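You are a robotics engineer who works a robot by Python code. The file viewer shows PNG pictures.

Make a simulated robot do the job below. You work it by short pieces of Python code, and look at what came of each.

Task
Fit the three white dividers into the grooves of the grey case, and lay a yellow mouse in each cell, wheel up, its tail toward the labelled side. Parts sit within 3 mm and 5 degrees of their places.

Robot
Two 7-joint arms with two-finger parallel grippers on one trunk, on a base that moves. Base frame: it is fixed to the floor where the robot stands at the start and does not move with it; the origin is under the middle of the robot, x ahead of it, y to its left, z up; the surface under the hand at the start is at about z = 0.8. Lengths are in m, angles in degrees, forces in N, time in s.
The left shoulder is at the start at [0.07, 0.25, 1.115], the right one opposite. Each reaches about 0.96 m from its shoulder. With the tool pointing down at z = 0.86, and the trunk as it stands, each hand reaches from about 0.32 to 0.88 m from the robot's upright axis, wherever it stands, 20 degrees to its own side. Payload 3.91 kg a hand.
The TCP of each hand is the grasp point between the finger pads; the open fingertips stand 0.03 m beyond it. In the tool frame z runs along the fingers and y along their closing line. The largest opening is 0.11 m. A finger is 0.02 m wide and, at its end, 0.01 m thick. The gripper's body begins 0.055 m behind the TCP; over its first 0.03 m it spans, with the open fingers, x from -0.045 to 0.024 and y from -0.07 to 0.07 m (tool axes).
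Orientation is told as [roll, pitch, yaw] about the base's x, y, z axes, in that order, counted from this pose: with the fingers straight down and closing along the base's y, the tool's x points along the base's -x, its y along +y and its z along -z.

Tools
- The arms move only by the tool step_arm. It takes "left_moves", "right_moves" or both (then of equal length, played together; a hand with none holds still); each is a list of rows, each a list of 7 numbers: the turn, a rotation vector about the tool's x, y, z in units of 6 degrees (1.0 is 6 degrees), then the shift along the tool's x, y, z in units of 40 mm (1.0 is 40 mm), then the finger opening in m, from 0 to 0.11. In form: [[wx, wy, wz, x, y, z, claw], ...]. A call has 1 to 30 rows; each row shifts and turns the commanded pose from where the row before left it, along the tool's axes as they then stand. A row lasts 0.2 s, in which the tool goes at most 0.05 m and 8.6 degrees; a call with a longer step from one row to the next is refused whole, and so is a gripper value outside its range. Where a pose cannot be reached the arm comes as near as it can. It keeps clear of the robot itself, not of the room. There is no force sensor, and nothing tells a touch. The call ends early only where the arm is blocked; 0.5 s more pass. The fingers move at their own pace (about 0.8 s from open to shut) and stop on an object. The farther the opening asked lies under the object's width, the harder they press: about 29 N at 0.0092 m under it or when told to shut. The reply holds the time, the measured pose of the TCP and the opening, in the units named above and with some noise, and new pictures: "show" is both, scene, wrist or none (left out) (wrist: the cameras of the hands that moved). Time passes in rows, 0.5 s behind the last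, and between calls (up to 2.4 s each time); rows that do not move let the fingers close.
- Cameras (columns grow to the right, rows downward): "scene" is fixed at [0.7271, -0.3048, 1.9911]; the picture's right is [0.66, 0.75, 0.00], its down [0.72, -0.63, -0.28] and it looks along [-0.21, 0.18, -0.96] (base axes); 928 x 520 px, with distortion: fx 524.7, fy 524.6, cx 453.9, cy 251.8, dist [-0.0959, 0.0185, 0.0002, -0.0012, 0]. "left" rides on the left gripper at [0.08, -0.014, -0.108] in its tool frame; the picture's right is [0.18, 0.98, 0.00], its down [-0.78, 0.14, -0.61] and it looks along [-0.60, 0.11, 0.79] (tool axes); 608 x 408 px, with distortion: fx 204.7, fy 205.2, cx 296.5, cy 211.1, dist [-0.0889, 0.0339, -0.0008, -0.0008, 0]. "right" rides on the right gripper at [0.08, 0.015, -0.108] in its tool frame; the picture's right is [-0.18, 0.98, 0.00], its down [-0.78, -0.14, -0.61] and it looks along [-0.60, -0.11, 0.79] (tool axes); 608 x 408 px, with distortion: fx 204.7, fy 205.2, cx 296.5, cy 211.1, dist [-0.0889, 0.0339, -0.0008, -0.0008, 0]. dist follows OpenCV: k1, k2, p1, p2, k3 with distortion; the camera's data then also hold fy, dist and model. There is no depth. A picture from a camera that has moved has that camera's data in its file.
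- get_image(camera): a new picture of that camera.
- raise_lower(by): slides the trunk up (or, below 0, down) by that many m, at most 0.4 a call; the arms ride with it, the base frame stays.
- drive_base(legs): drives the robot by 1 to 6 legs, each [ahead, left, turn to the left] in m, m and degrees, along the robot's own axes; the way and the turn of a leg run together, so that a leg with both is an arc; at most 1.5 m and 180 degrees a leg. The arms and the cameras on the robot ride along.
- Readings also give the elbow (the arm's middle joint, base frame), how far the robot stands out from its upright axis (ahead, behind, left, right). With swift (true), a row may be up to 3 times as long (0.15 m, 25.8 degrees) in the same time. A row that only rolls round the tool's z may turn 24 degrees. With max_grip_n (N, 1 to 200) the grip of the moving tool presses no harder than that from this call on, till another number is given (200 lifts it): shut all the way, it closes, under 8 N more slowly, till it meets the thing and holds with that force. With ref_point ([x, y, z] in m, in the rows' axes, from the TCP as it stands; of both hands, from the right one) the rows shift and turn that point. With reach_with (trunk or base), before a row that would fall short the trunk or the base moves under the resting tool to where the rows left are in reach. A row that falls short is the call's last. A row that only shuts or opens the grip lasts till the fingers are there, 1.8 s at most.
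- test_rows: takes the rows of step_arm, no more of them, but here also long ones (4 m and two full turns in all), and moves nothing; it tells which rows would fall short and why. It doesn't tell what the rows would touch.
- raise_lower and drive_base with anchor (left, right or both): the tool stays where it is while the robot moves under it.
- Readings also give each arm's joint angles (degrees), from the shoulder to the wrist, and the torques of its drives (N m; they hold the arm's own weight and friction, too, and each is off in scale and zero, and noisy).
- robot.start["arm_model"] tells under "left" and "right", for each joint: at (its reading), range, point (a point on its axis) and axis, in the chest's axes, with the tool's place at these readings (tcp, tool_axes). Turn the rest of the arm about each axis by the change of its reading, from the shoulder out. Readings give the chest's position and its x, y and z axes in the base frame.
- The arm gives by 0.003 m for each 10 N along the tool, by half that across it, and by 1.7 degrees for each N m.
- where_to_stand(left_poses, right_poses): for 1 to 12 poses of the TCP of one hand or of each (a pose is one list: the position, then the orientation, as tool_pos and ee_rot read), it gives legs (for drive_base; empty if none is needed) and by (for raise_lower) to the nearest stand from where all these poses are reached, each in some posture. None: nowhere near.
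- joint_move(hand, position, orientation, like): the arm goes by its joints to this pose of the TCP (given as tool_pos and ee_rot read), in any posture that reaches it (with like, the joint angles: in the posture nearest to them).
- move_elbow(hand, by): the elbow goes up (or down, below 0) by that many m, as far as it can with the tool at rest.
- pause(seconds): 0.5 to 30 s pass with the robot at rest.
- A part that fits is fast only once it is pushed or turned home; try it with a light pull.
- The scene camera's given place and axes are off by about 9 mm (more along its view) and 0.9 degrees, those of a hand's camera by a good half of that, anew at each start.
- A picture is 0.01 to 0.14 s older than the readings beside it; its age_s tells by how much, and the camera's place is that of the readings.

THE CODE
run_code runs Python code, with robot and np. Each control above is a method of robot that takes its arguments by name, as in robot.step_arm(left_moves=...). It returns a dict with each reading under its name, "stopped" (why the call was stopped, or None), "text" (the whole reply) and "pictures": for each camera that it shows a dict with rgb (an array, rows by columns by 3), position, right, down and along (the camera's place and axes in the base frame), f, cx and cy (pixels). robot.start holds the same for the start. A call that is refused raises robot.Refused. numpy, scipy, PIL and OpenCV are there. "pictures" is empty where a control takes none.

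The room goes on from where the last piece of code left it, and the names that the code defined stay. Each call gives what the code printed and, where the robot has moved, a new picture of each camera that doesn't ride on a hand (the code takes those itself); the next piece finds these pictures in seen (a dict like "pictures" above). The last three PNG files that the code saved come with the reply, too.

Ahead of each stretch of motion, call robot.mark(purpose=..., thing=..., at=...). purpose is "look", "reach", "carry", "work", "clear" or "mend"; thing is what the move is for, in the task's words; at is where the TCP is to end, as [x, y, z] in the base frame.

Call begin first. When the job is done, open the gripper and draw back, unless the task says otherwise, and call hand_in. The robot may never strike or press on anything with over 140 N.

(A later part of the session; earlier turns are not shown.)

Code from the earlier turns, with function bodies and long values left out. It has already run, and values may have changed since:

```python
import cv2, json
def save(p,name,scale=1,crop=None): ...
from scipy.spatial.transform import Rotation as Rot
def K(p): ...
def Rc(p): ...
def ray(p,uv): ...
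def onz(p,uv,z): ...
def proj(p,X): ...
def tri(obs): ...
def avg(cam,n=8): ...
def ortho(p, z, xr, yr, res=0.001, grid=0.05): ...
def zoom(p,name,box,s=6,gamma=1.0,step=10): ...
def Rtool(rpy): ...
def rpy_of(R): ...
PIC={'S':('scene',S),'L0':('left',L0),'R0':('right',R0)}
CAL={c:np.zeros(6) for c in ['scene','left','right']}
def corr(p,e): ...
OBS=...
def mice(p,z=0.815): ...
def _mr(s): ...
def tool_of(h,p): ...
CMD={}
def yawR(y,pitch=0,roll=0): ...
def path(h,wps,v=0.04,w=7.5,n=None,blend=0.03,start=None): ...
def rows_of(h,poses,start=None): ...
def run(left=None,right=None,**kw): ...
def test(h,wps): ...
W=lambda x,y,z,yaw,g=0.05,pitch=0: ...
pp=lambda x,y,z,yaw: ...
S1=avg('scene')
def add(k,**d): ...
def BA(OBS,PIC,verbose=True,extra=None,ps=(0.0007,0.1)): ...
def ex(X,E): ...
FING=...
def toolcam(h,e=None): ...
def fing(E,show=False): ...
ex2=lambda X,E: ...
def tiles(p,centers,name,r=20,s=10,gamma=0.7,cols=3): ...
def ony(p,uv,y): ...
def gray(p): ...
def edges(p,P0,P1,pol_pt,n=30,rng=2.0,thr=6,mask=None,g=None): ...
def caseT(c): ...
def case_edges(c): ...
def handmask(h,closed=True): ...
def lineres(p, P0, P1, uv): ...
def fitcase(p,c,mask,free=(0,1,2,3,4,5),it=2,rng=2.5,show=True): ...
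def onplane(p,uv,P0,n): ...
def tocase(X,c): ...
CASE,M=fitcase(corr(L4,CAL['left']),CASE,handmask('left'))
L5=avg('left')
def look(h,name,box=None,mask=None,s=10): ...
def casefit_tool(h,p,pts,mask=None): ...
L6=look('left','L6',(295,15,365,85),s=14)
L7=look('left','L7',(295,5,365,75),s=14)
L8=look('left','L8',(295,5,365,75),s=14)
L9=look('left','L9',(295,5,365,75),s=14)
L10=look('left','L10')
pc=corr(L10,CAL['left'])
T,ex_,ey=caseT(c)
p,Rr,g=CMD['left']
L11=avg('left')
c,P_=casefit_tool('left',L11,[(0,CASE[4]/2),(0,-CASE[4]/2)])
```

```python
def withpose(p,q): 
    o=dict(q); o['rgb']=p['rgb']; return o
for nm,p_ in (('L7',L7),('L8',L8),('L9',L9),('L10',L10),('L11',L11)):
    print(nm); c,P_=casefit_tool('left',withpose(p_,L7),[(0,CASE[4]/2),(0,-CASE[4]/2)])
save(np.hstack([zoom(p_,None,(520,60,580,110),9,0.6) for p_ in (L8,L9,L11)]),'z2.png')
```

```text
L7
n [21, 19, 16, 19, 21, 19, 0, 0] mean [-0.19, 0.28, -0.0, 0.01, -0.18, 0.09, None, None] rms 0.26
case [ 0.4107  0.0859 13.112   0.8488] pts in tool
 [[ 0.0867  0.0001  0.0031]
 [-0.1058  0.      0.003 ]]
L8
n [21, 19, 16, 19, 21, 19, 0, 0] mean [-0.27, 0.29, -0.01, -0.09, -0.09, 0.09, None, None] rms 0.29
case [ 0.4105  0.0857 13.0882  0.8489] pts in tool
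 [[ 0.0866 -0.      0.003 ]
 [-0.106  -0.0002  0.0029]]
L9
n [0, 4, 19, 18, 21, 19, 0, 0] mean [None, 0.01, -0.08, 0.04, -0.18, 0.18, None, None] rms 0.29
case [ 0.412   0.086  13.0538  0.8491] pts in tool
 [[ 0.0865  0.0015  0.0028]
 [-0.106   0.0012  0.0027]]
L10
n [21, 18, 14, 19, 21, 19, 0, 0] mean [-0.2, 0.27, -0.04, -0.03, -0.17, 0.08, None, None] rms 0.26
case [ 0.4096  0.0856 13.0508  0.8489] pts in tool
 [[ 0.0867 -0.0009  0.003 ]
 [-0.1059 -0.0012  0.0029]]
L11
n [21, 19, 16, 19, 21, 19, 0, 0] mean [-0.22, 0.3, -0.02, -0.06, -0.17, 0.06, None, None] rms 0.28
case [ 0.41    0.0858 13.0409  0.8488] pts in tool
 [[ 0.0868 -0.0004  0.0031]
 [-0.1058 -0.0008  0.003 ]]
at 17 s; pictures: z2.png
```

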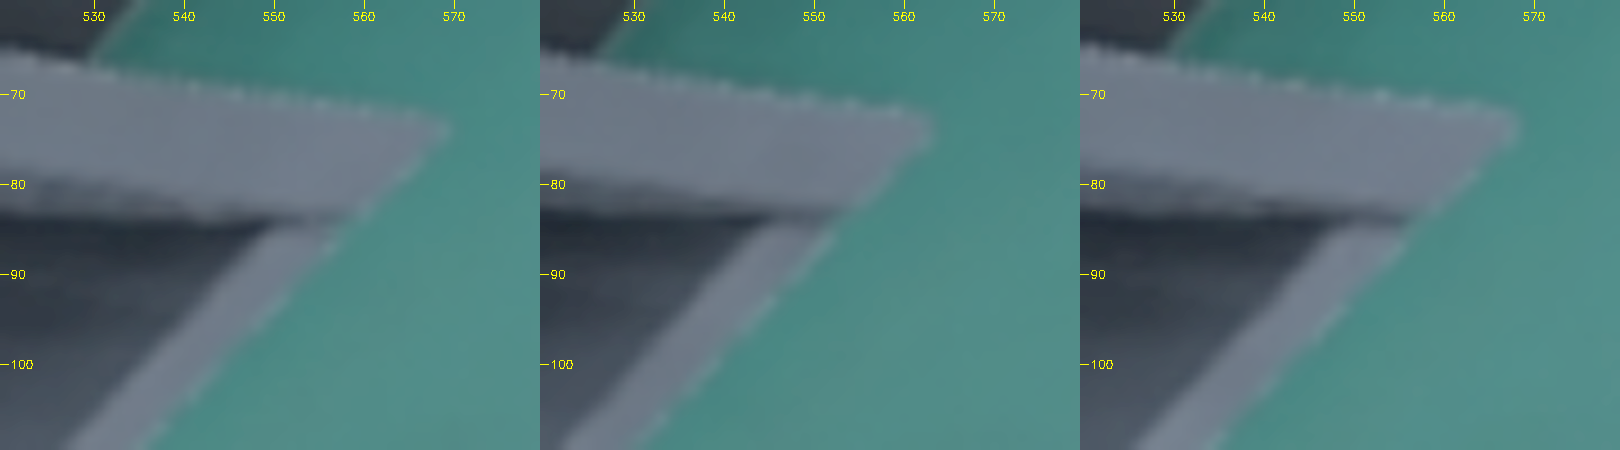

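```python
p,Rr,g=CMD['left']
r=run(left=path('left',[(np.r_[p[:2],0.852],Rr,0)],v=0.005))
L12=avg('left')
def casefit_tool(h,p,pts,mask=None,c0=None,show=True):
    pc=corr(p,CAL[h]); mask=handmask(h) if mask is None else mask; best=None
    for dx,dy,dz in [(0,0,0),(.0015,0,0),(-.0015,0,0),(0,.0015,0),(0,-.0015,0),(0,0,.002),(0,0,-.002)]:
        cc=(CASE if c0 is None else c0)+np.array([dx,dy,0,0,0,0,dz])
        c,M=fitcase(pc,cc,mask,free=(0,1,2,6),it=3,rng=3,show=False)
        sc=sum((np.abs(lineres(pc,e[0],e[1],m))<0.6).sum() for e,m in zip(case_edges(c),M) if len(m))
        if best is None or sc>best[0]: best=(sc,c,M)
    sc,c,M=best
    T,ex_,ey=caseT(c); t,R=tool_of(h,p); P=(np.array([T(*q) for q in pts])-t)@R
    if show: print('score',sc,[len(m) for m in M],'case',c[[0,1,2,6]],'pts in tool\n',P)
    return c,P
c,P_=casefit_tool('left',L12,[(0,CASE[4]/2),(0,-CASE[4]/2)])
save(np.hstack([zoom(p_,None,(500,60,580,160),6,0.6) for p_ in (L8,L9,L12)]),'z2.png')
```

```text
left t=17.8 cmd [0.4103 0.0954 0.852 ] [  0.   0. -77.] | cam-err mm [-1.4 -0.6  2. ] rpy [ -0.16  -0.01 -76.72] | read [-1.  -0.2  1.3] [-0.1, 0.0, -76.9] grip 0.0014
   q [73.3, 35.3, -84.6, 127.8, 76.4, -94.8, 14.4] tq [16.89, 0.71, 12.45, 3.08, -0.15, -0.23, 0.18]
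score 111 [21, 18, 18, 19, 21, 19, 0, 0] case [ 0.411   0.0852 13.1875  0.849 ] pts in tool
 [[ 0.0865  0.0001  0.0049]
 [-0.1061 -0.0003  0.0049]]
at 18 s; pictures: scene, z2.png
```

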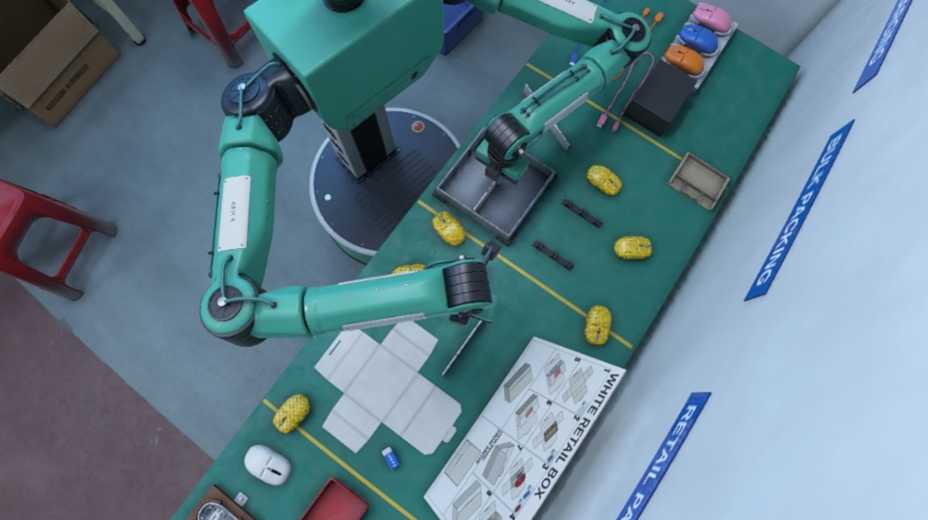

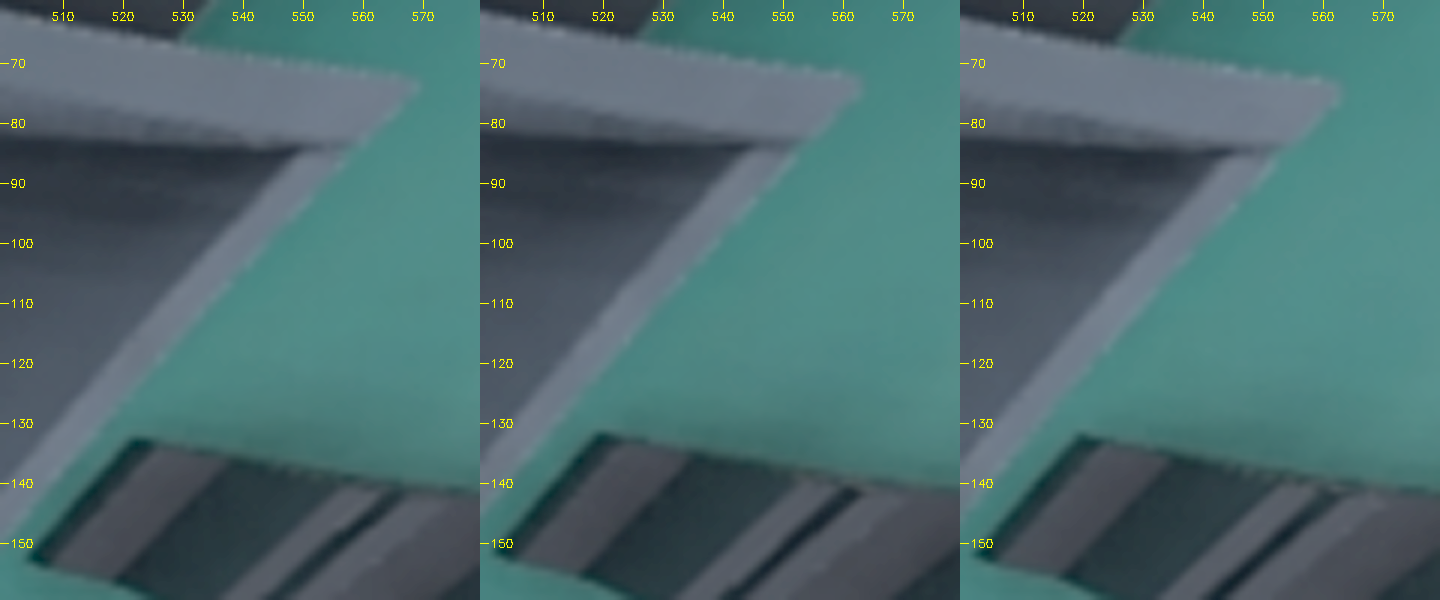

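```python
Sc=corr(S1,CAL['scene'])
b1=onz(Sc,(525.5,83.3),0.842);b2=onz(Sc,(568.3,143.8),0.842);d=(b2-b1)/np.linalg.norm(b2-b1);aB=np.degrees(np.arctan2(d[1],d[0]));gB=(b1+b2)/2+0.02*d
print(b1,b2,aB,gB)
p,Rr,g=CMD['left']
robot.mark(purpose='work',thing='seat the two-slot white divider',at=[0.4103,0.0954,0.8497])
q=np.r_[p[:2],0.8485]
r=run(left=[(q,Rr,0),(q,Rr,0)])
robot.mark(purpose='clear',thing='white divider with two slots',at=[0.4103,0.0954,0.895])
ps=[(q+[0,0,.001],Rr,0.01),(q+[0,0,.001],Rr,0.03)]
ps+=path('left',[(np.r_[p[:2],0.895],Rr,0.035)],v=0.025,start=ps[-1])
r=run(left=ps)
L13=look('left','L13')
c,P_=casefit_tool('left',L13,[(0,CASE[4]/2),(0,-CASE[4]/2)],mask=handmask('left'))
print(test('left',[W(.405,.2,.905,-135),W(gB[0],gB[1],.90,aB-180),W(gB[0],gB[1],.85,aB-180)]))
```

```text
[0.2664 0.3232 0.842 ] [0.4583 0.2836 0.842 ] -11.664897036642216 [0.3819 0.2993 0.842 ]
left t=18.3 cmd [0.4103 0.0954 0.8485] [  0.   0. -77.] | cam-err mm [-0.6  1.2  2.4] rpy [ -0.02   0.02 -76.8 ] | read [-0.2 -0.   4. ] [-0.1, 0.2, -76.9] grip 0.0014
   q [73.1, 35.4, -84.8, 127.7, 76.1, -94.7, 14.2] tq [15.28, 1.35, 11.43, 3.16, -0.25, 0.19, 0.14]
left t=20.4 cmd [0.4103 0.0954 0.895 ] [  0.   0. -77.] | cam-err mm [-0.8 -0.3  3.6] rpy [ -0.06   0.09 -76.78] | read [-1.2 -0.1  2.9] [-0.2, 0.2, -76.8] grip 0.0343
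   q [77.6, 35.0, -81.5, 128.6, 82.8, -97.4, 15.5] tq [15.93, 0.58, 12.27, 2.25, -0.08, -0.22, 0.21]
score 156 [28, 27, 24, 22, 30, 27, 0, 0] case [ 0.4112  0.0851 13.1306  0.8496] pts in tool
 [[ 0.0861 -0.0005  0.0491]
 [-0.1064 -0.0008  0.0488]]
every row is in reach
at 20 s; pictures: scene, l.png
```

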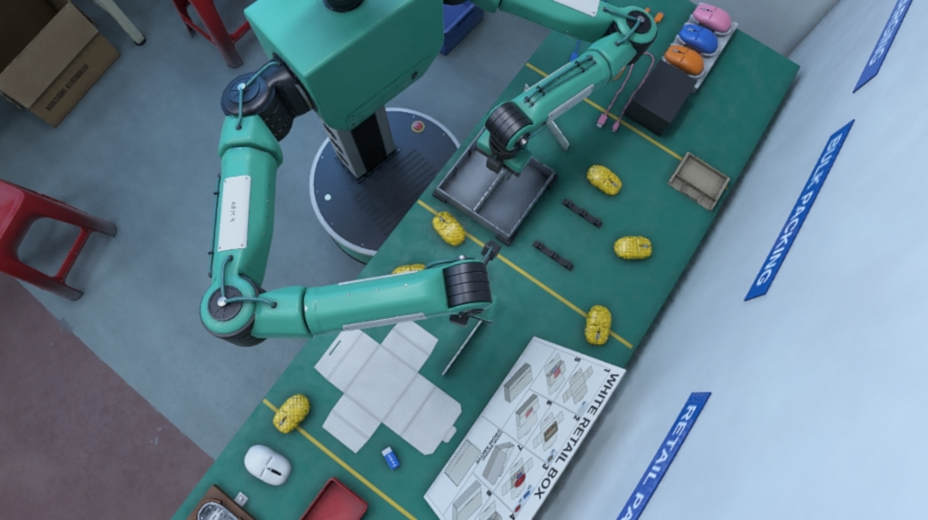

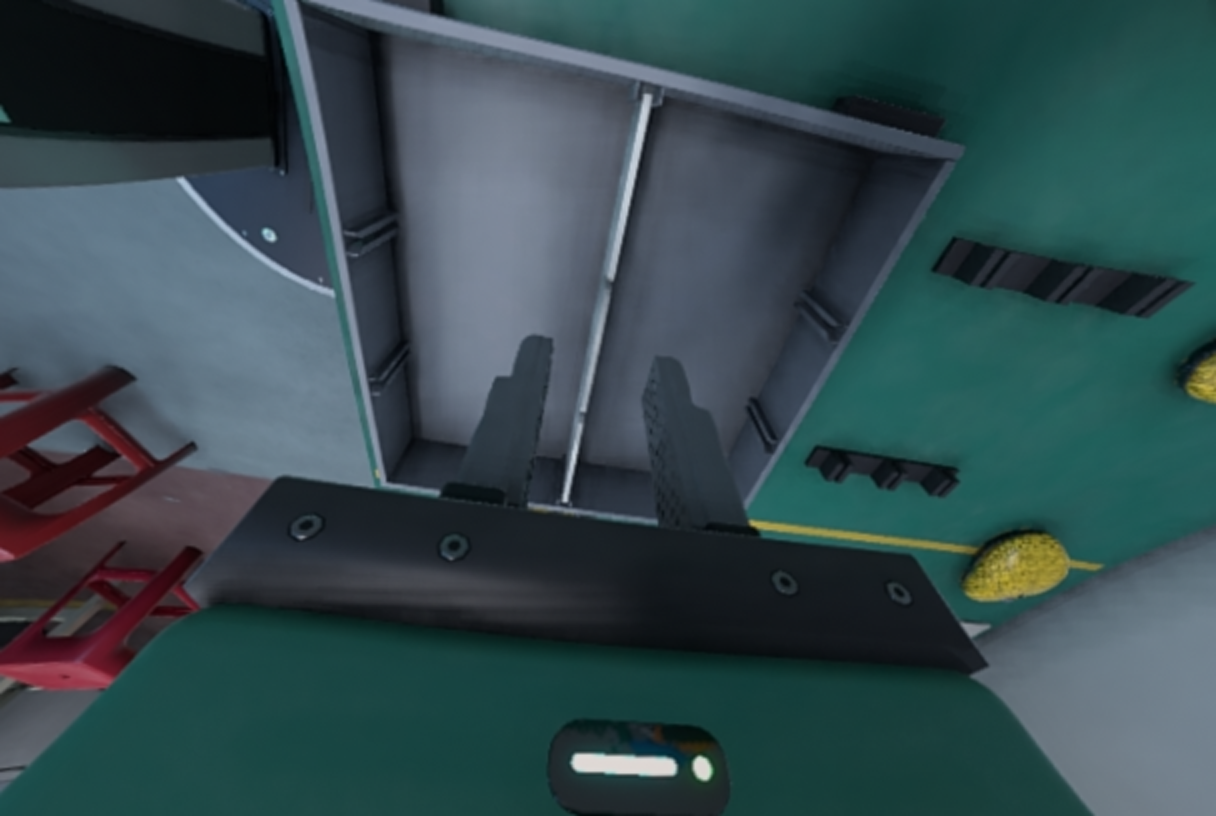

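```python
pc=corr(withpose(L13,L13),CAL['left'])
zoom(L13,'z2.png',(265,30,345,260),5,0.7)
cL13=c.copy()
robot.mark(purpose='reach',thing='the two white dividers with one slot',at=[round(gB[0],4),round(gB[1],4),0.85])
pl=path('left',[W(.402,.2,.905,-135,0.035),W(gB[0],gB[1],.898,aB-180,0.035)])
pr=path('right',[W(.6404,-.1918,.898,-77.2,0.035)],n=8)
r=run(left=pl,right=pr)
L14=avg('left');PIC['L14']=('left',L14);R2=avg('right');PIC['R2']=('right',R2);S2=avg('scene')
save(np.vstack([cv2.resize(p_['rgb'],None,fx=2,fy=2,interpolation=cv2.INTER_CUBIC)[:560] for p_ in (L14,R2)]),'l.png')
save(np.hstack([zoom(L14,None,(250,20,370,265),5,0.8),zoom(R2,None,(235,20,355,265),5,0.8)]),'z1.png')
```

```text
left t=24.3 cmd [0.3819 0.2993 0.898 ] [  0.     0.   168.34] | cam-err mm [-1.9  1.4  3. ] rpy [  0.18  -0.1  168.43] | read [-1.2  1.   2.4] [0.3, 0.1, 168.3] grip 0.0343
   q [76.8, 73.1, -80.2, 138.5, 85.2, -90.8, -126.7] tq [10.85, 3.26, 11.42, 2.3, -0.14, -0.19, 0.27]
right t=24.3 cmd [ 0.6404 -0.1918  0.898 ] [  0.    0.  -77.2] | cam-err mm [-1.8 -1.2  0.9] rpy [ -0.23   0.03 -77.29] | read [-2.1 -1.5  3.7] [-0.4, 0.0, -77.3] grip 0.0352
   q [90.3, 37.6, -93.8, 91.0, -89.7, 86.4, -49.3] tq [22.04, -0.17, 10.18, 0.64, -0.2, 0.12, -0.18]
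at 24 s; pictures: scene, z2.png, l.png, z1.png
```

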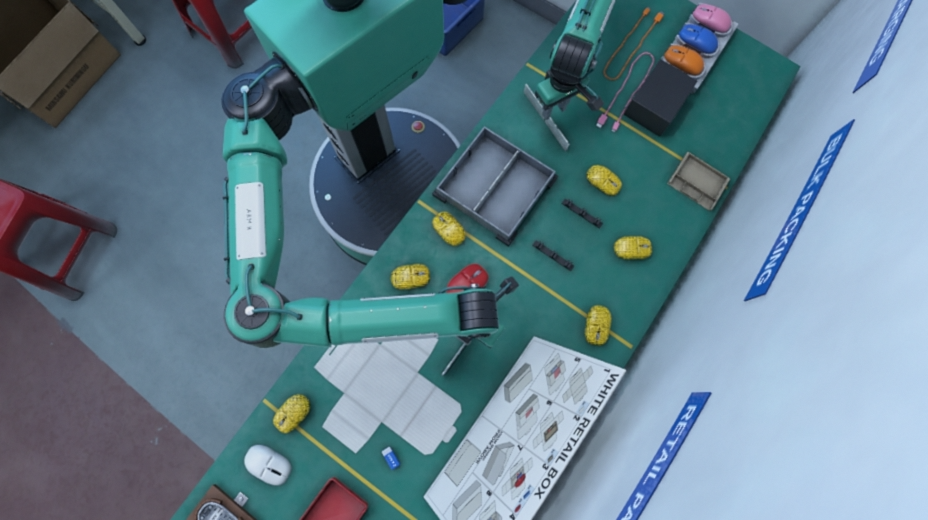

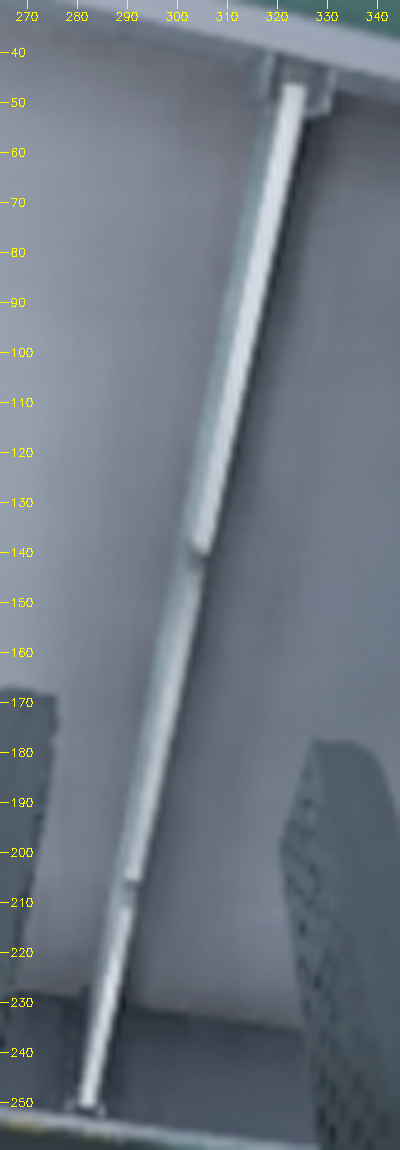

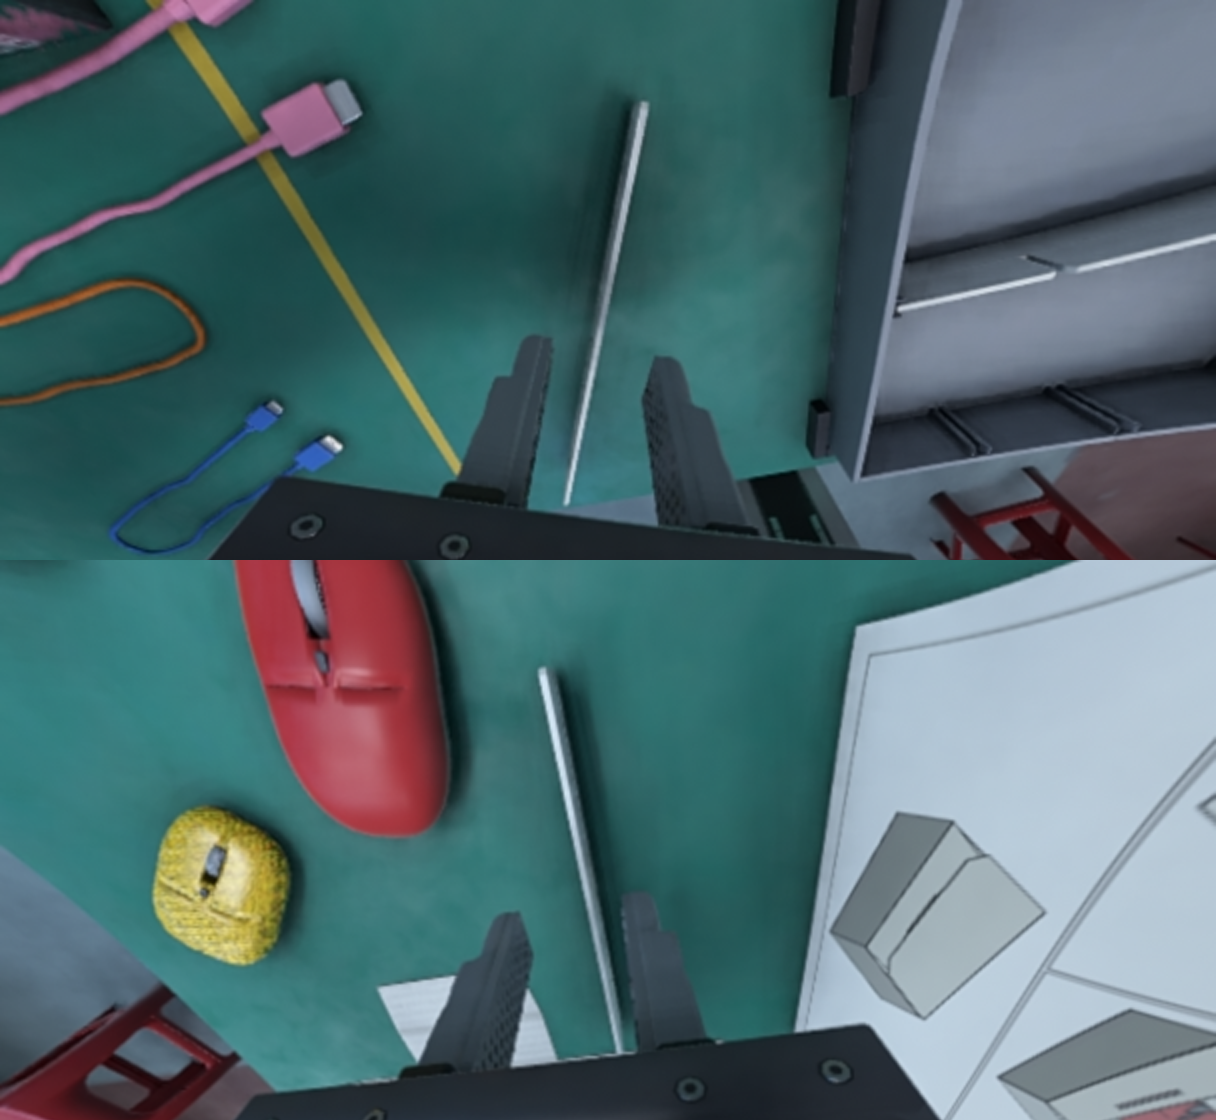

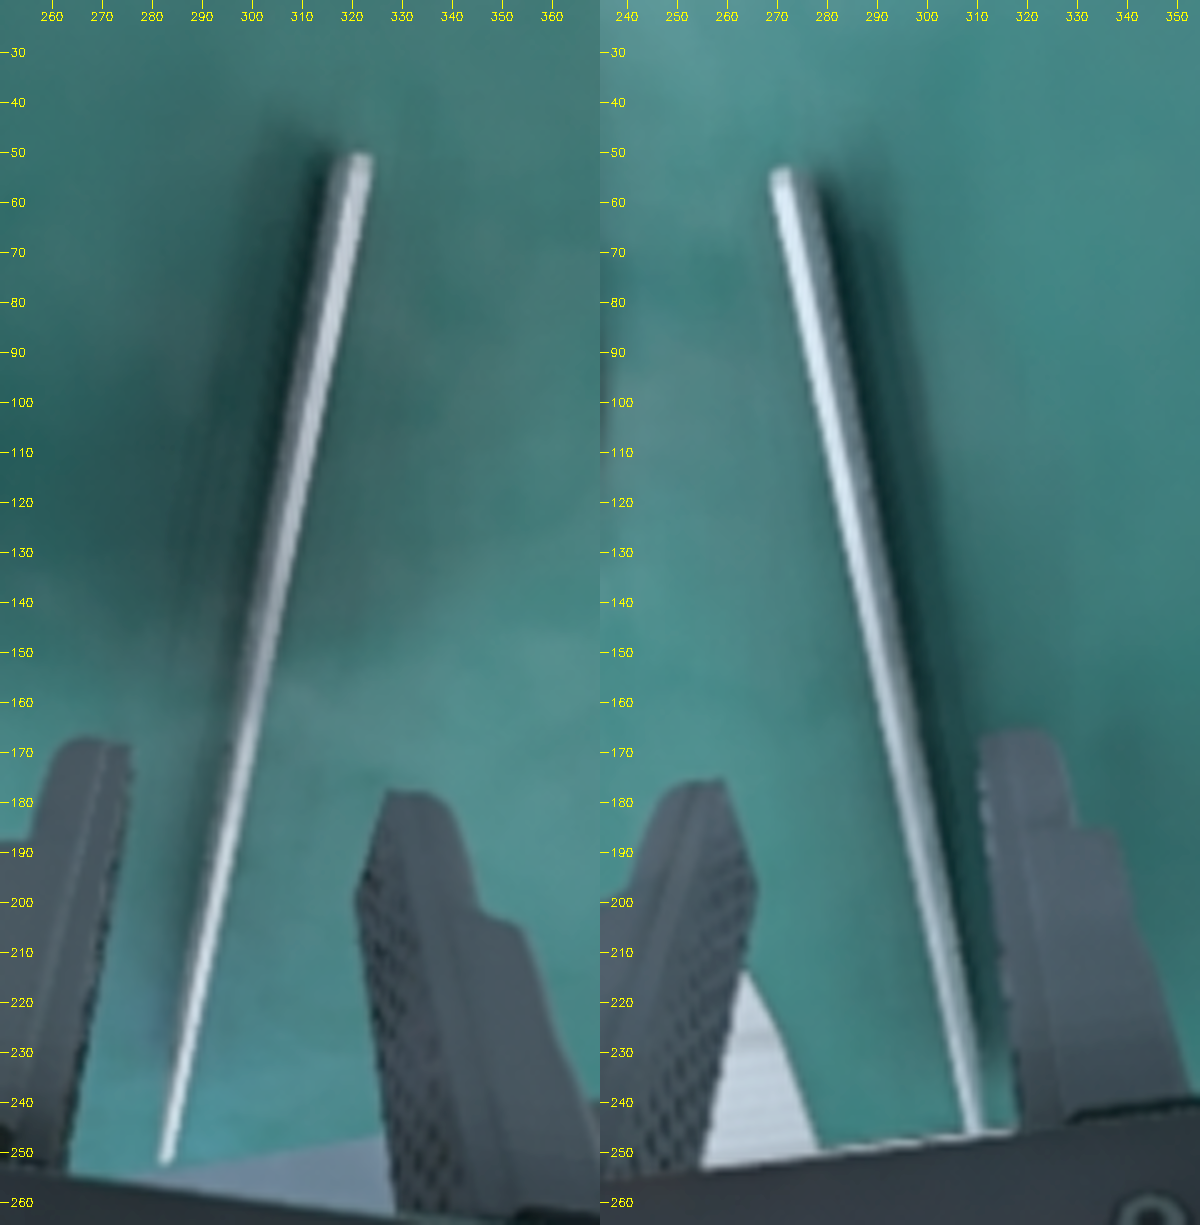

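```python
FING['right']+=[(.035,-1,(259.5,175.5)),(.035,1,(310.7,166.5))]
add('L14',Bt=(321.8,50.5),Bn=(282.6,252.3),c1=(428.8,240.3))
add('S',Bn=(525.5,83.3))
add('R2',Ct1=(270.7,53.5),f1=(189.3,213.8),sign=(428.5,33.3),w5=(107,151))
E,X,Q=BA(OBS,PIC,extra=ex2,verbose=False); CAL.update(E); fing(E,True)
for k in E: print(k,E[k][:3]*1000,np.degrees(E[k][3:]))
for n in ['Bt','Bn','Ct1','Ct2','c1','c2','c3','f1','Bb']: print(n,X[n],{k:tuple(np.round(proj(Q[k],X[n])-uv,1).tolist()) for k,uv in OBS[n].items()})
t,R=tool_of('left',L14); print((onz(corr(L14,CAL['left']),[(321.6,53.5),(282.6,252.3)],0.842)-t)@R)
t,R=tool_of('right',R2); print((onz(corr(R2,CAL['right']),[(271,56),(309.2,245)],0.842)-t)@R)
print('A slots in case',tocase(onz(corr(L13,CAL['left']),[(323.2,46.5),(304.8,140.7),(304.2,146.5),(291,205.7),(290.3,210.3),(282.3,251)],cL13[6]-0.004),cL13))
```

```text
tip corner x,half extra gap,z [0.0097 0.0011 0.0247] [[ 0.7812  0.1359 -0.1461 -0.4467 -0.1287  0.0404 -0.1798  0.1715  0.1564 -0.0567  0.0411 -0.3685]
 [-0.6867 -0.0337  0.4066  0.0445 -0.1114 -0.2124  0.1849  0.0891 -0.1038 -0.3151  0.0069  0.1241]
 [ 0.1858  0.0889 -0.0034 -0.2462 -0.0704  0.0752  0.0212  0.0582  0.0311  0.0123  0.0218 -0.1745]]
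scene [-1.2994  0.131  -4.1115] [-0.7315 -0.6143  0.326 ]
left [-0.1248  0.3747  6.4048] [-0.3982 -0.6688 -0.3516]
right [6.6453 3.9628 4.7691] [ 0.3346 -0.0419 -0.2103]
Bt [0.4591 0.2841 0.8408] {'S': (0.1, 0.0), 'R0': (0.0, -0.0), 'L0': (0.3, -0.1), 'L14': (0.2, -0.0)}
Bn [0.2678 0.3222 0.844 ] {'L14': (0.1, -0.0), 'S': (0.0, -0.1)}
Ct1 [ 0.6236 -0.1154  0.8408] {'S': (0.2, -0.1), 'R0': (0.2, -0.3), 'R1': (0.1, -1.2), 'R2': (0.1, 0.5)}
Ct2 [ 0.6672 -0.3072  0.8407] {'S': (-0.1, -0.2), 'R0': (0.1, -0.2), 'R1': (0.2, 0.3)}
c1 [0.2923 0.1589 0.8522] {'L4': (0.0, 0.1), 'S': (0.1, -0.0), 'L14': (-0.2, 0.3)}
c2 [0.4904 0.2056 0.8477] {'S': (0.2, 0.0), 'R0': (0.2, -0.0), 'L0': (0.4, -0.2), 'L1': (-0.1, 0.3), 'L4': (-0.0, 0.0)}
c3 [0.535  0.0115 0.8477] {'S': (0.1, -0.2), 'R0': (-0.3, 0.1), 'L1': (-0.0, -0.1), 'L2': (-0.1, 0.5), 'L4': (0.1, -0.6)}
f1 [ 0.5087 -0.2829  0.8049] {'S': (0.1, 0.2), 'R0': (-0.5, 0.2), 'R1': (0.5, 0.1), 'R2': (-1.1, -0.2)}
Bb [0.4585 0.284  0.8044] {'S': (0.1, 0.9), 'R0': (0.1, 0.0), 'L0': (0.1, -0.2)}
[[ 0.0794 -0.0002  0.0588]
 [-0.1163  0.0011  0.0592]]
[[ 0.0777  0.0035  0.0569]
 [-0.1022  0.0033  0.0569]]
A slots in case [[-0.0001  0.0931 -0.004 ]
 [ 0.0005  0.0332 -0.004 ]
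 [ 0.001   0.0286 -0.004 ]
 [ 0.0001 -0.0303 -0.004 ]
 [ 0.0003 -0.0359 -0.004 ]
 [ 0.0006 -0.0964 -0.004 ]]
at 24 s; pictures: none, as the robot has not moved
```

```python
def shifted(h,d=(0,0,0),dyaw=0,z=None,g=None):
    p,Rr,g0=CMD[h]; q=p+Rr@np.array(d,float)
    if z is not None: q[2]=z
    return (q,Rot.from_euler('z',dyaw,degrees=True).as_matrix()@Rr,g0 if g is None else g)
# tool yaw sign: a line running to +y at tool -x needs a turn of
def yawfix(h,Pa,Pb):
    Rr=CMD[h][1]; d=Rr@(np.array(Pa)-np.array(Pb)); x=Rr[:,0]
    return np.degrees(np.arctan2(x[0]*d[1]-x[1]*d[0],x[:2]@d[:2]))
dl=yawfix('left',[.0794,-.0002,0],[-.1163,.0011,0]); print(dl)
gl=shifted('left',(0.001,0.0003,0),dl,0.8475,0.014); gr=shifted('right',(0,0.0034,0),0,0.848,0.014)
robot.mark(purpose='reach',thing='the two white dividers with one slot',at=[float(x) for x in gl[0].round(4)])
pl=path('left',[gl],v=0.02)+[(gl[0],gl[1],0.0)]
pr=path('right',[gr],v=0.02,n=len(pl)-1)+[(gr[0],gr[1],0.0)]
r=run(left=pl,right=pr)
L15=avg('left');R3=avg('right')
save(np.hstack([zoom(L15,None,(260,20,380,265),5,0.8),zoom(R3,None,(225,20,345,265),5,0.8)]),'z1.png')
```

```text
0.3805999887668137
left t=26.1 cmd [0.3829 0.2988 0.8475] [  0.     0.   168.72] | cam-err mm [-0.7  0.9  2. ] rpy [ -0.16  -0.22 168.69] | read [-0.9  0.6  2.8] [-0.1, -0.1, 168.7] grip 0.0014
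   q [70.9, 72.1, -83.7, 137.0, 77.1, -86.2, -126.3] tq [10.47, 4.36, 11.3, 2.81, -0.16, -0.05, 0.11]
right t=26.1 cmd [ 0.6437 -0.191   0.848 ] [  0.    0.  -77.2] | cam-err mm [-1.8 -2.5  1.5] rpy [  0.01   0.06 -77.25] | read [-1.7 -0.9  1. ] [-0.2, 0.2, -77.2] grip 0.0013
   q [86.2, 36.7, -95.2, 89.3, -93.0, 82.3, -49.8] tq [22.58, 0.73, 9.93, 1.45, -0.25, 0.14, -0.24]
at 26 s; pictures: scene, z1.png
```

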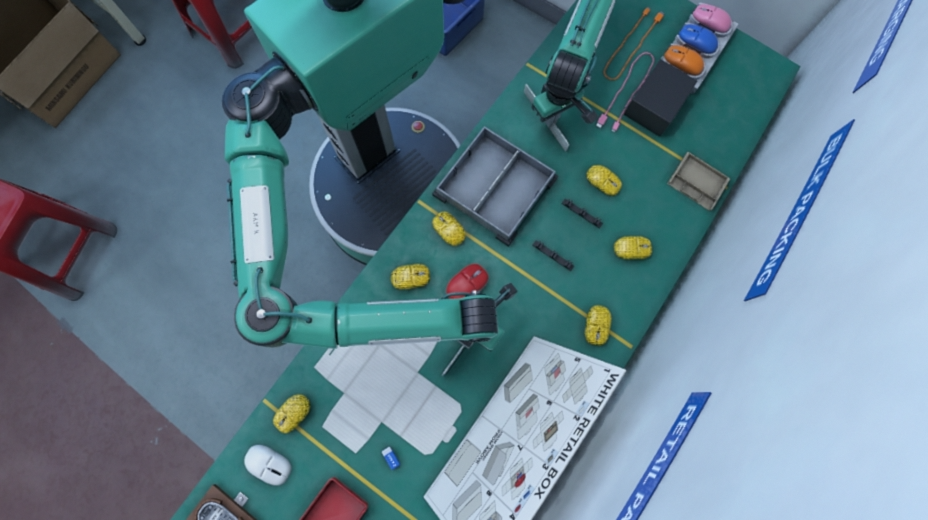

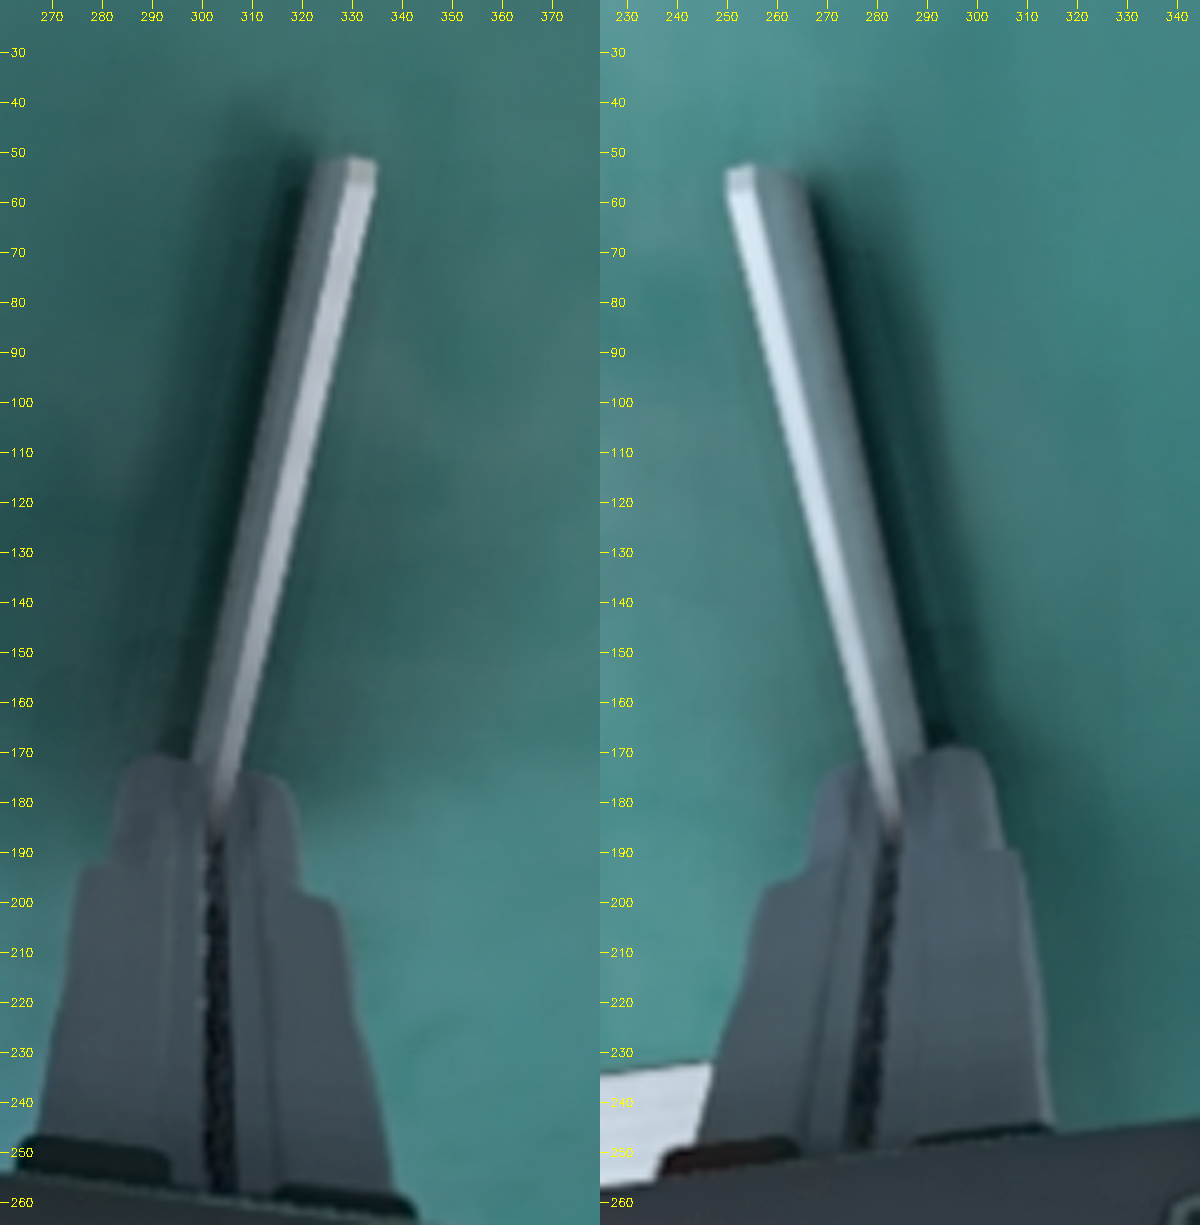

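```python
CC=np.array([0.4125,0.0859,13.05,0,0,0,0]); TC,exC,eyC=caseT(CC)
tc=toolcam('left'); print(onz(tc,[(329.5,50.8),(335,52),(329.3,56),(334.6,57),(301.7,175),(306,175.5)],0.009))
q=TC(0.0187,0.0323)
robot.mark(purpose='carry',thing='white divider with one slot, into the left grooves',at=[round(q[0],4),round(q[1],4),0.85])
p,Rr,g=CMD['left']
ps=path('left',[(np.r_[p[:2],0.88],Rr,0),W(p[0]+.003,p[1]-.015,.908,-191,0),W(q[0],q[1],.908,13.05-180,0),W(q[0],q[1],.897,13.05-180,0)],v=0.03,blend=0.015)
print(test('left',ps))
r=run(left=ps)
L16=look('left','L16',(295,25,365,95),s=14)
c,P_=casefit_tool('left',L16,[(CASE[3]/2,.0323),(0,.0323),(-CASE[3]/2,.0323)])
```

```text
[[ 0.0799 -0.0012  0.009 ]
 [ 0.08    0.0014  0.009 ]
 [ 0.0781 -0.0008  0.009 ]
 [ 0.0781  0.0017  0.009 ]
 [ 0.0166 -0.0016  0.009 ]
 [ 0.0168  0.0011  0.009 ]]
every row is in reach
left t=28.5 cmd [0.4234 0.1216 0.897 ] [   0.      0.   -166.95] | cam-err mm [-1.2 -1.9  2.4] rpy [  -0.09   -0.02 -167.22] | read [-1.3  0.   2.7] [-0.2, 0.0, -167.1] grip 0.0014
   q [79.2, 39.4, -82.6, 128.3, 83.5, -95.7, -79.1] tq [16.23, 1.63, 12.53, 2.64, -0.25, 0.01, 0.11]
score 137 [18, 27, 29, 28, 0, 0, 28, 11] case [ 0.4117  0.0836 12.9458  0.8481] pts in tool
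 [[ 0.0813  0.0004  0.0512]
 [-0.0183  0.0007  0.0513]
 [-0.1178  0.001   0.0513]]
at 29 s; pictures: scene, l.png, z1.png
```

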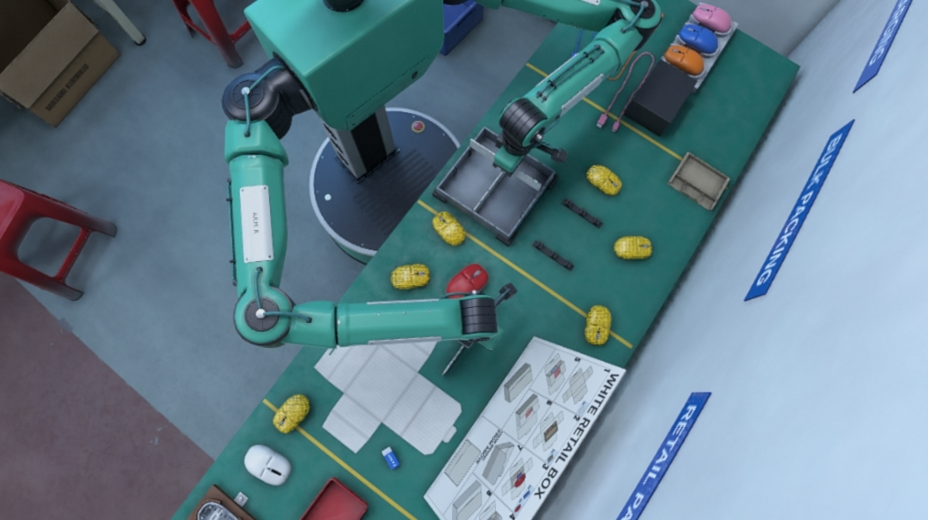

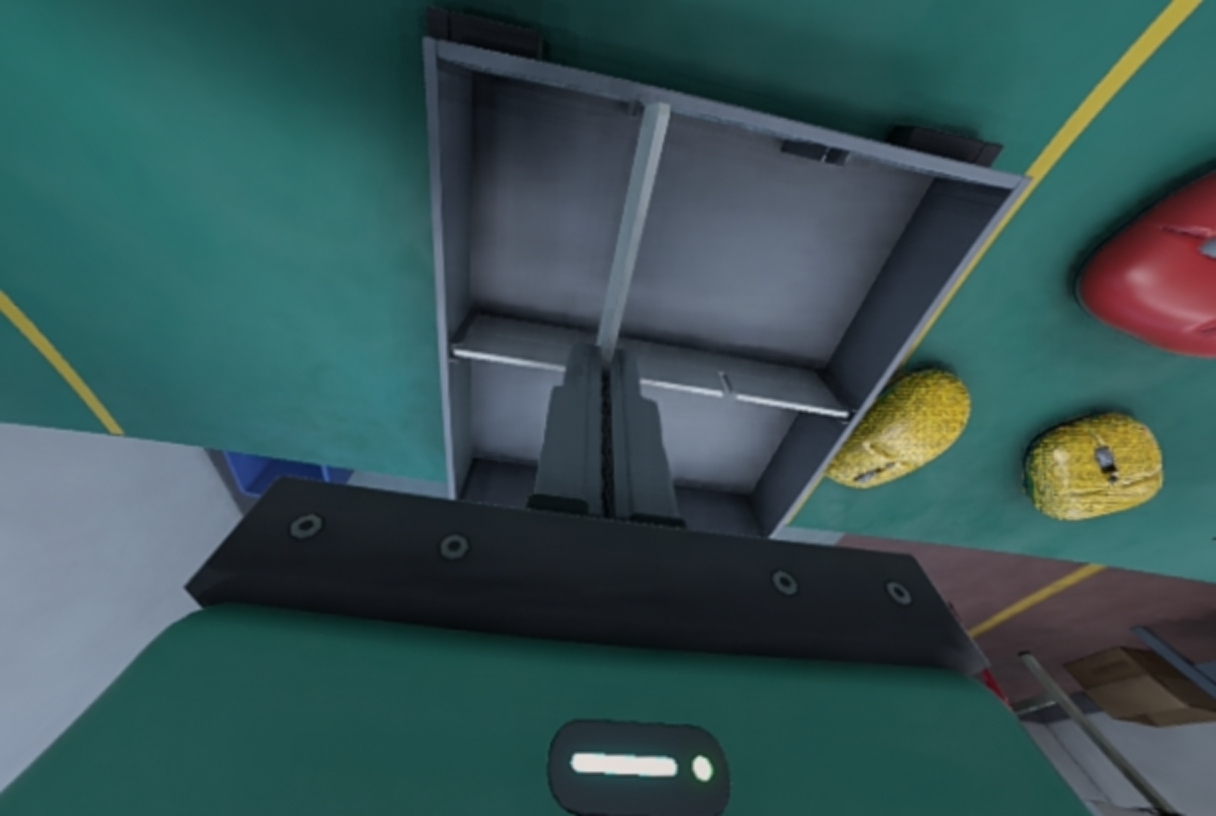

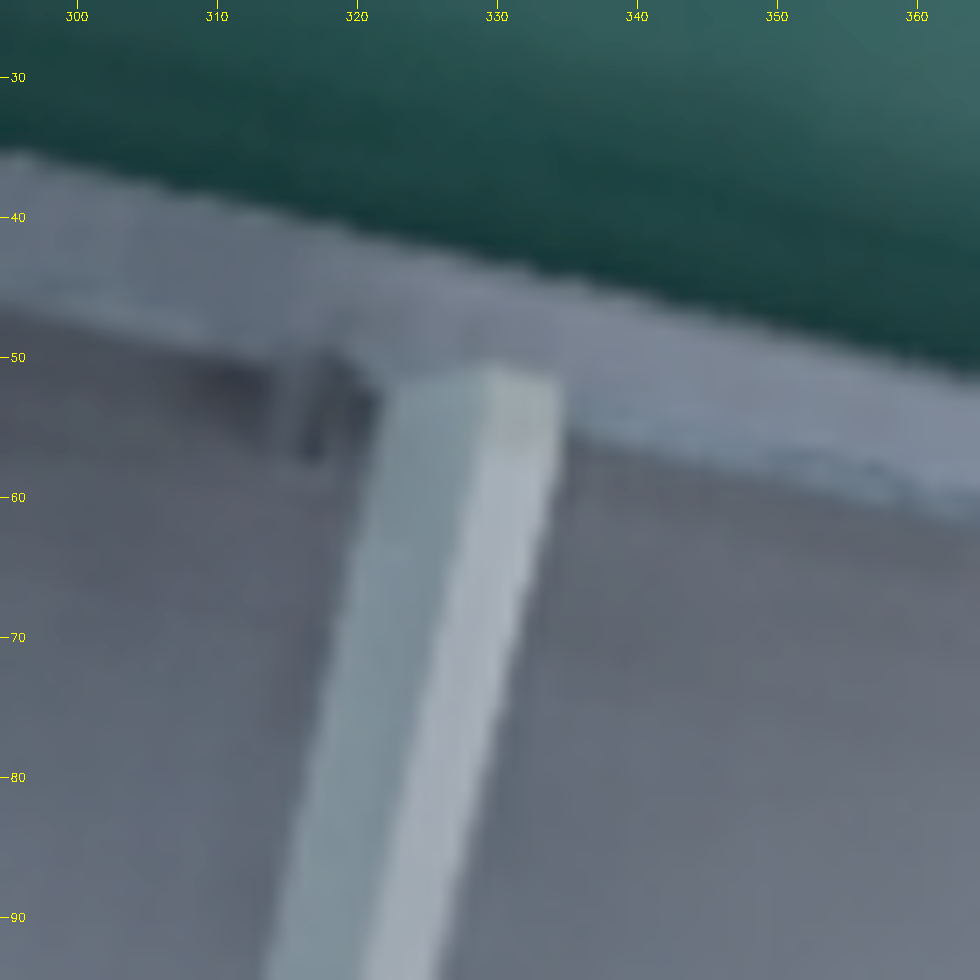

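```python
for p_ in (L5,L6,L7): casefit_tool('left',p_,[(0,CASE[4]/2),(0,-CASE[4]/2)])
c16,P_=casefit_tool('left',L16,[(CASE[3]/2,.0323),(0,.0323),(-CASE[3]/2,.0323)])
tiles(L16,[(232,172),(363,192),(420,205),(412,76),(222,28),(505,92)],'z1.png',r=16,s=12)
```

```text
score 159 [29, 28, 23, 23, 30, 27, 0, 0] case [ 0.4128  0.0857 12.9441  0.8488] pts in tool
 [[ 0.0856  0.0007  0.0486]
 [-0.107  -0.0002  0.0484]]
score 144 [26, 26, 21, 22, 27, 24, 0, 0] case [ 0.4123  0.0855 13.0566  0.8497] pts in tool
 [[ 0.0861  0.0005  0.033 ]
 [-0.1064  0.      0.0332]]
score 113 [21, 19, 16, 19, 21, 19, 0, 0] case [ 0.411   0.0855 13.0847  0.8481] pts in tool
 [[ 0.0862  0.0004  0.0038]
 [-0.1063  0.0002  0.0037]]
score 137 [18, 27, 29, 28, 0, 0, 28, 11] case [ 0.4117  0.0836 12.9458  0.8481] pts in tool
 [[ 0.0813  0.0004  0.0512]
 [-0.0183  0.0007  0.0513]
 [-0.1178  0.001   0.0513]]
at 29 s; pictures: z1.png
```

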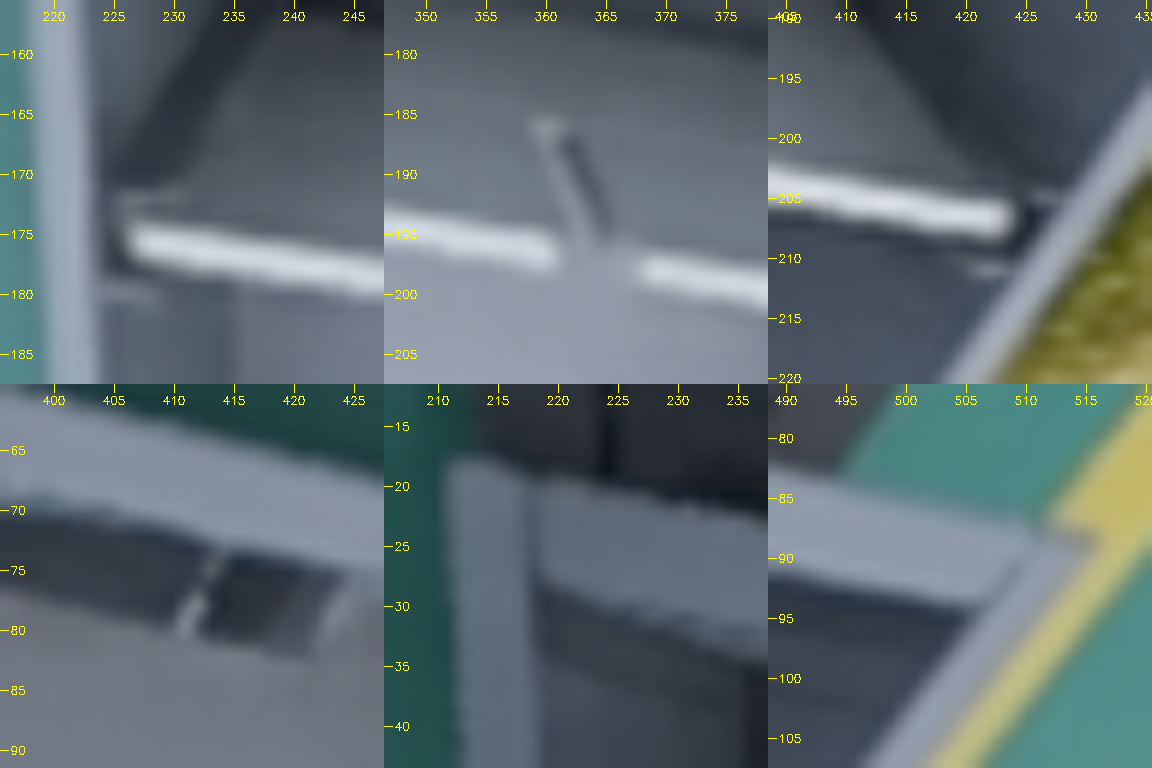

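```python
pc=corr(L16,CAL['left']); T,ex_,ey=caseT(c16)
print(tocase(onplane(pc,[(226.3,175.4),(360.8,196.4),(367.8,197.8),(423.8,206.9)],T(0,0),ex_),c16))
print(tocase(onz(pc,[(412.3,76.5),(423.3,78.5),(316,53.5)],c16[6]-.002),c16))
dl=yawfix('left',[.0813,.0004-.0004,0],[-.1178,.001-.0001,0]); print(dl)
robot.mark(purpose='carry',thing='white divider with one slot, into the left grooves',at=[0.4238,0.1217,0.85])
a=shifted('left',(0.0005,0.0004,0.003),dl); b=(a[0]+[0,0,-0.016],a[1],0)
r=run(left=path('left',[a,b],v=0.005,blend=0.001))
L17=look('left','L17',(295,25,365,95),s=14)
c,P_=casefit_tool('left',L17,[(CASE[3]/2,.0323),(0,.0323),(-CASE[3]/2,.0323)])
```

```text
[[-0.      0.094  -0.0015]
 [ 0.     -0.0282 -0.0019]
 [ 0.     -0.035  -0.0015]
 [-0.     -0.0943 -0.002 ]]
[[ 0.097  -0.0284 -0.002 ]
 [ 0.0975 -0.0362 -0.002 ]
 [ 0.097   0.0368 -0.002 ]]
0.2589947279773989
left t=30.0 cmd [0.424  0.1213 0.878 ] [   0.      0.   -166.69] | cam-err mm [-0.7 -0.3  1.7] rpy [  -0.07   -0.23 -166.77] | read [ 0.4 -0.5  3.8] [-0.1, -0.2, -166.8] grip 0.0014
   q [77.3, 39.5, -84.0, 128.0, 80.9, -94.4, -79.1] tq [16.51, 0.64, 12.39, 2.47, -0.21, -0.19, 0.28]
score 146 [26, 28, 24, 22, 0, 0, 25, 24] case [ 0.4129  0.0852 13.0261  0.8477] pts in tool
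 [[ 0.0815  0.0006  0.0316]
 [-0.0181  0.0002  0.032 ]
 [-0.1176 -0.0002  0.0324]]
at 30 s; pictures: scene, l.png, z1.png
```

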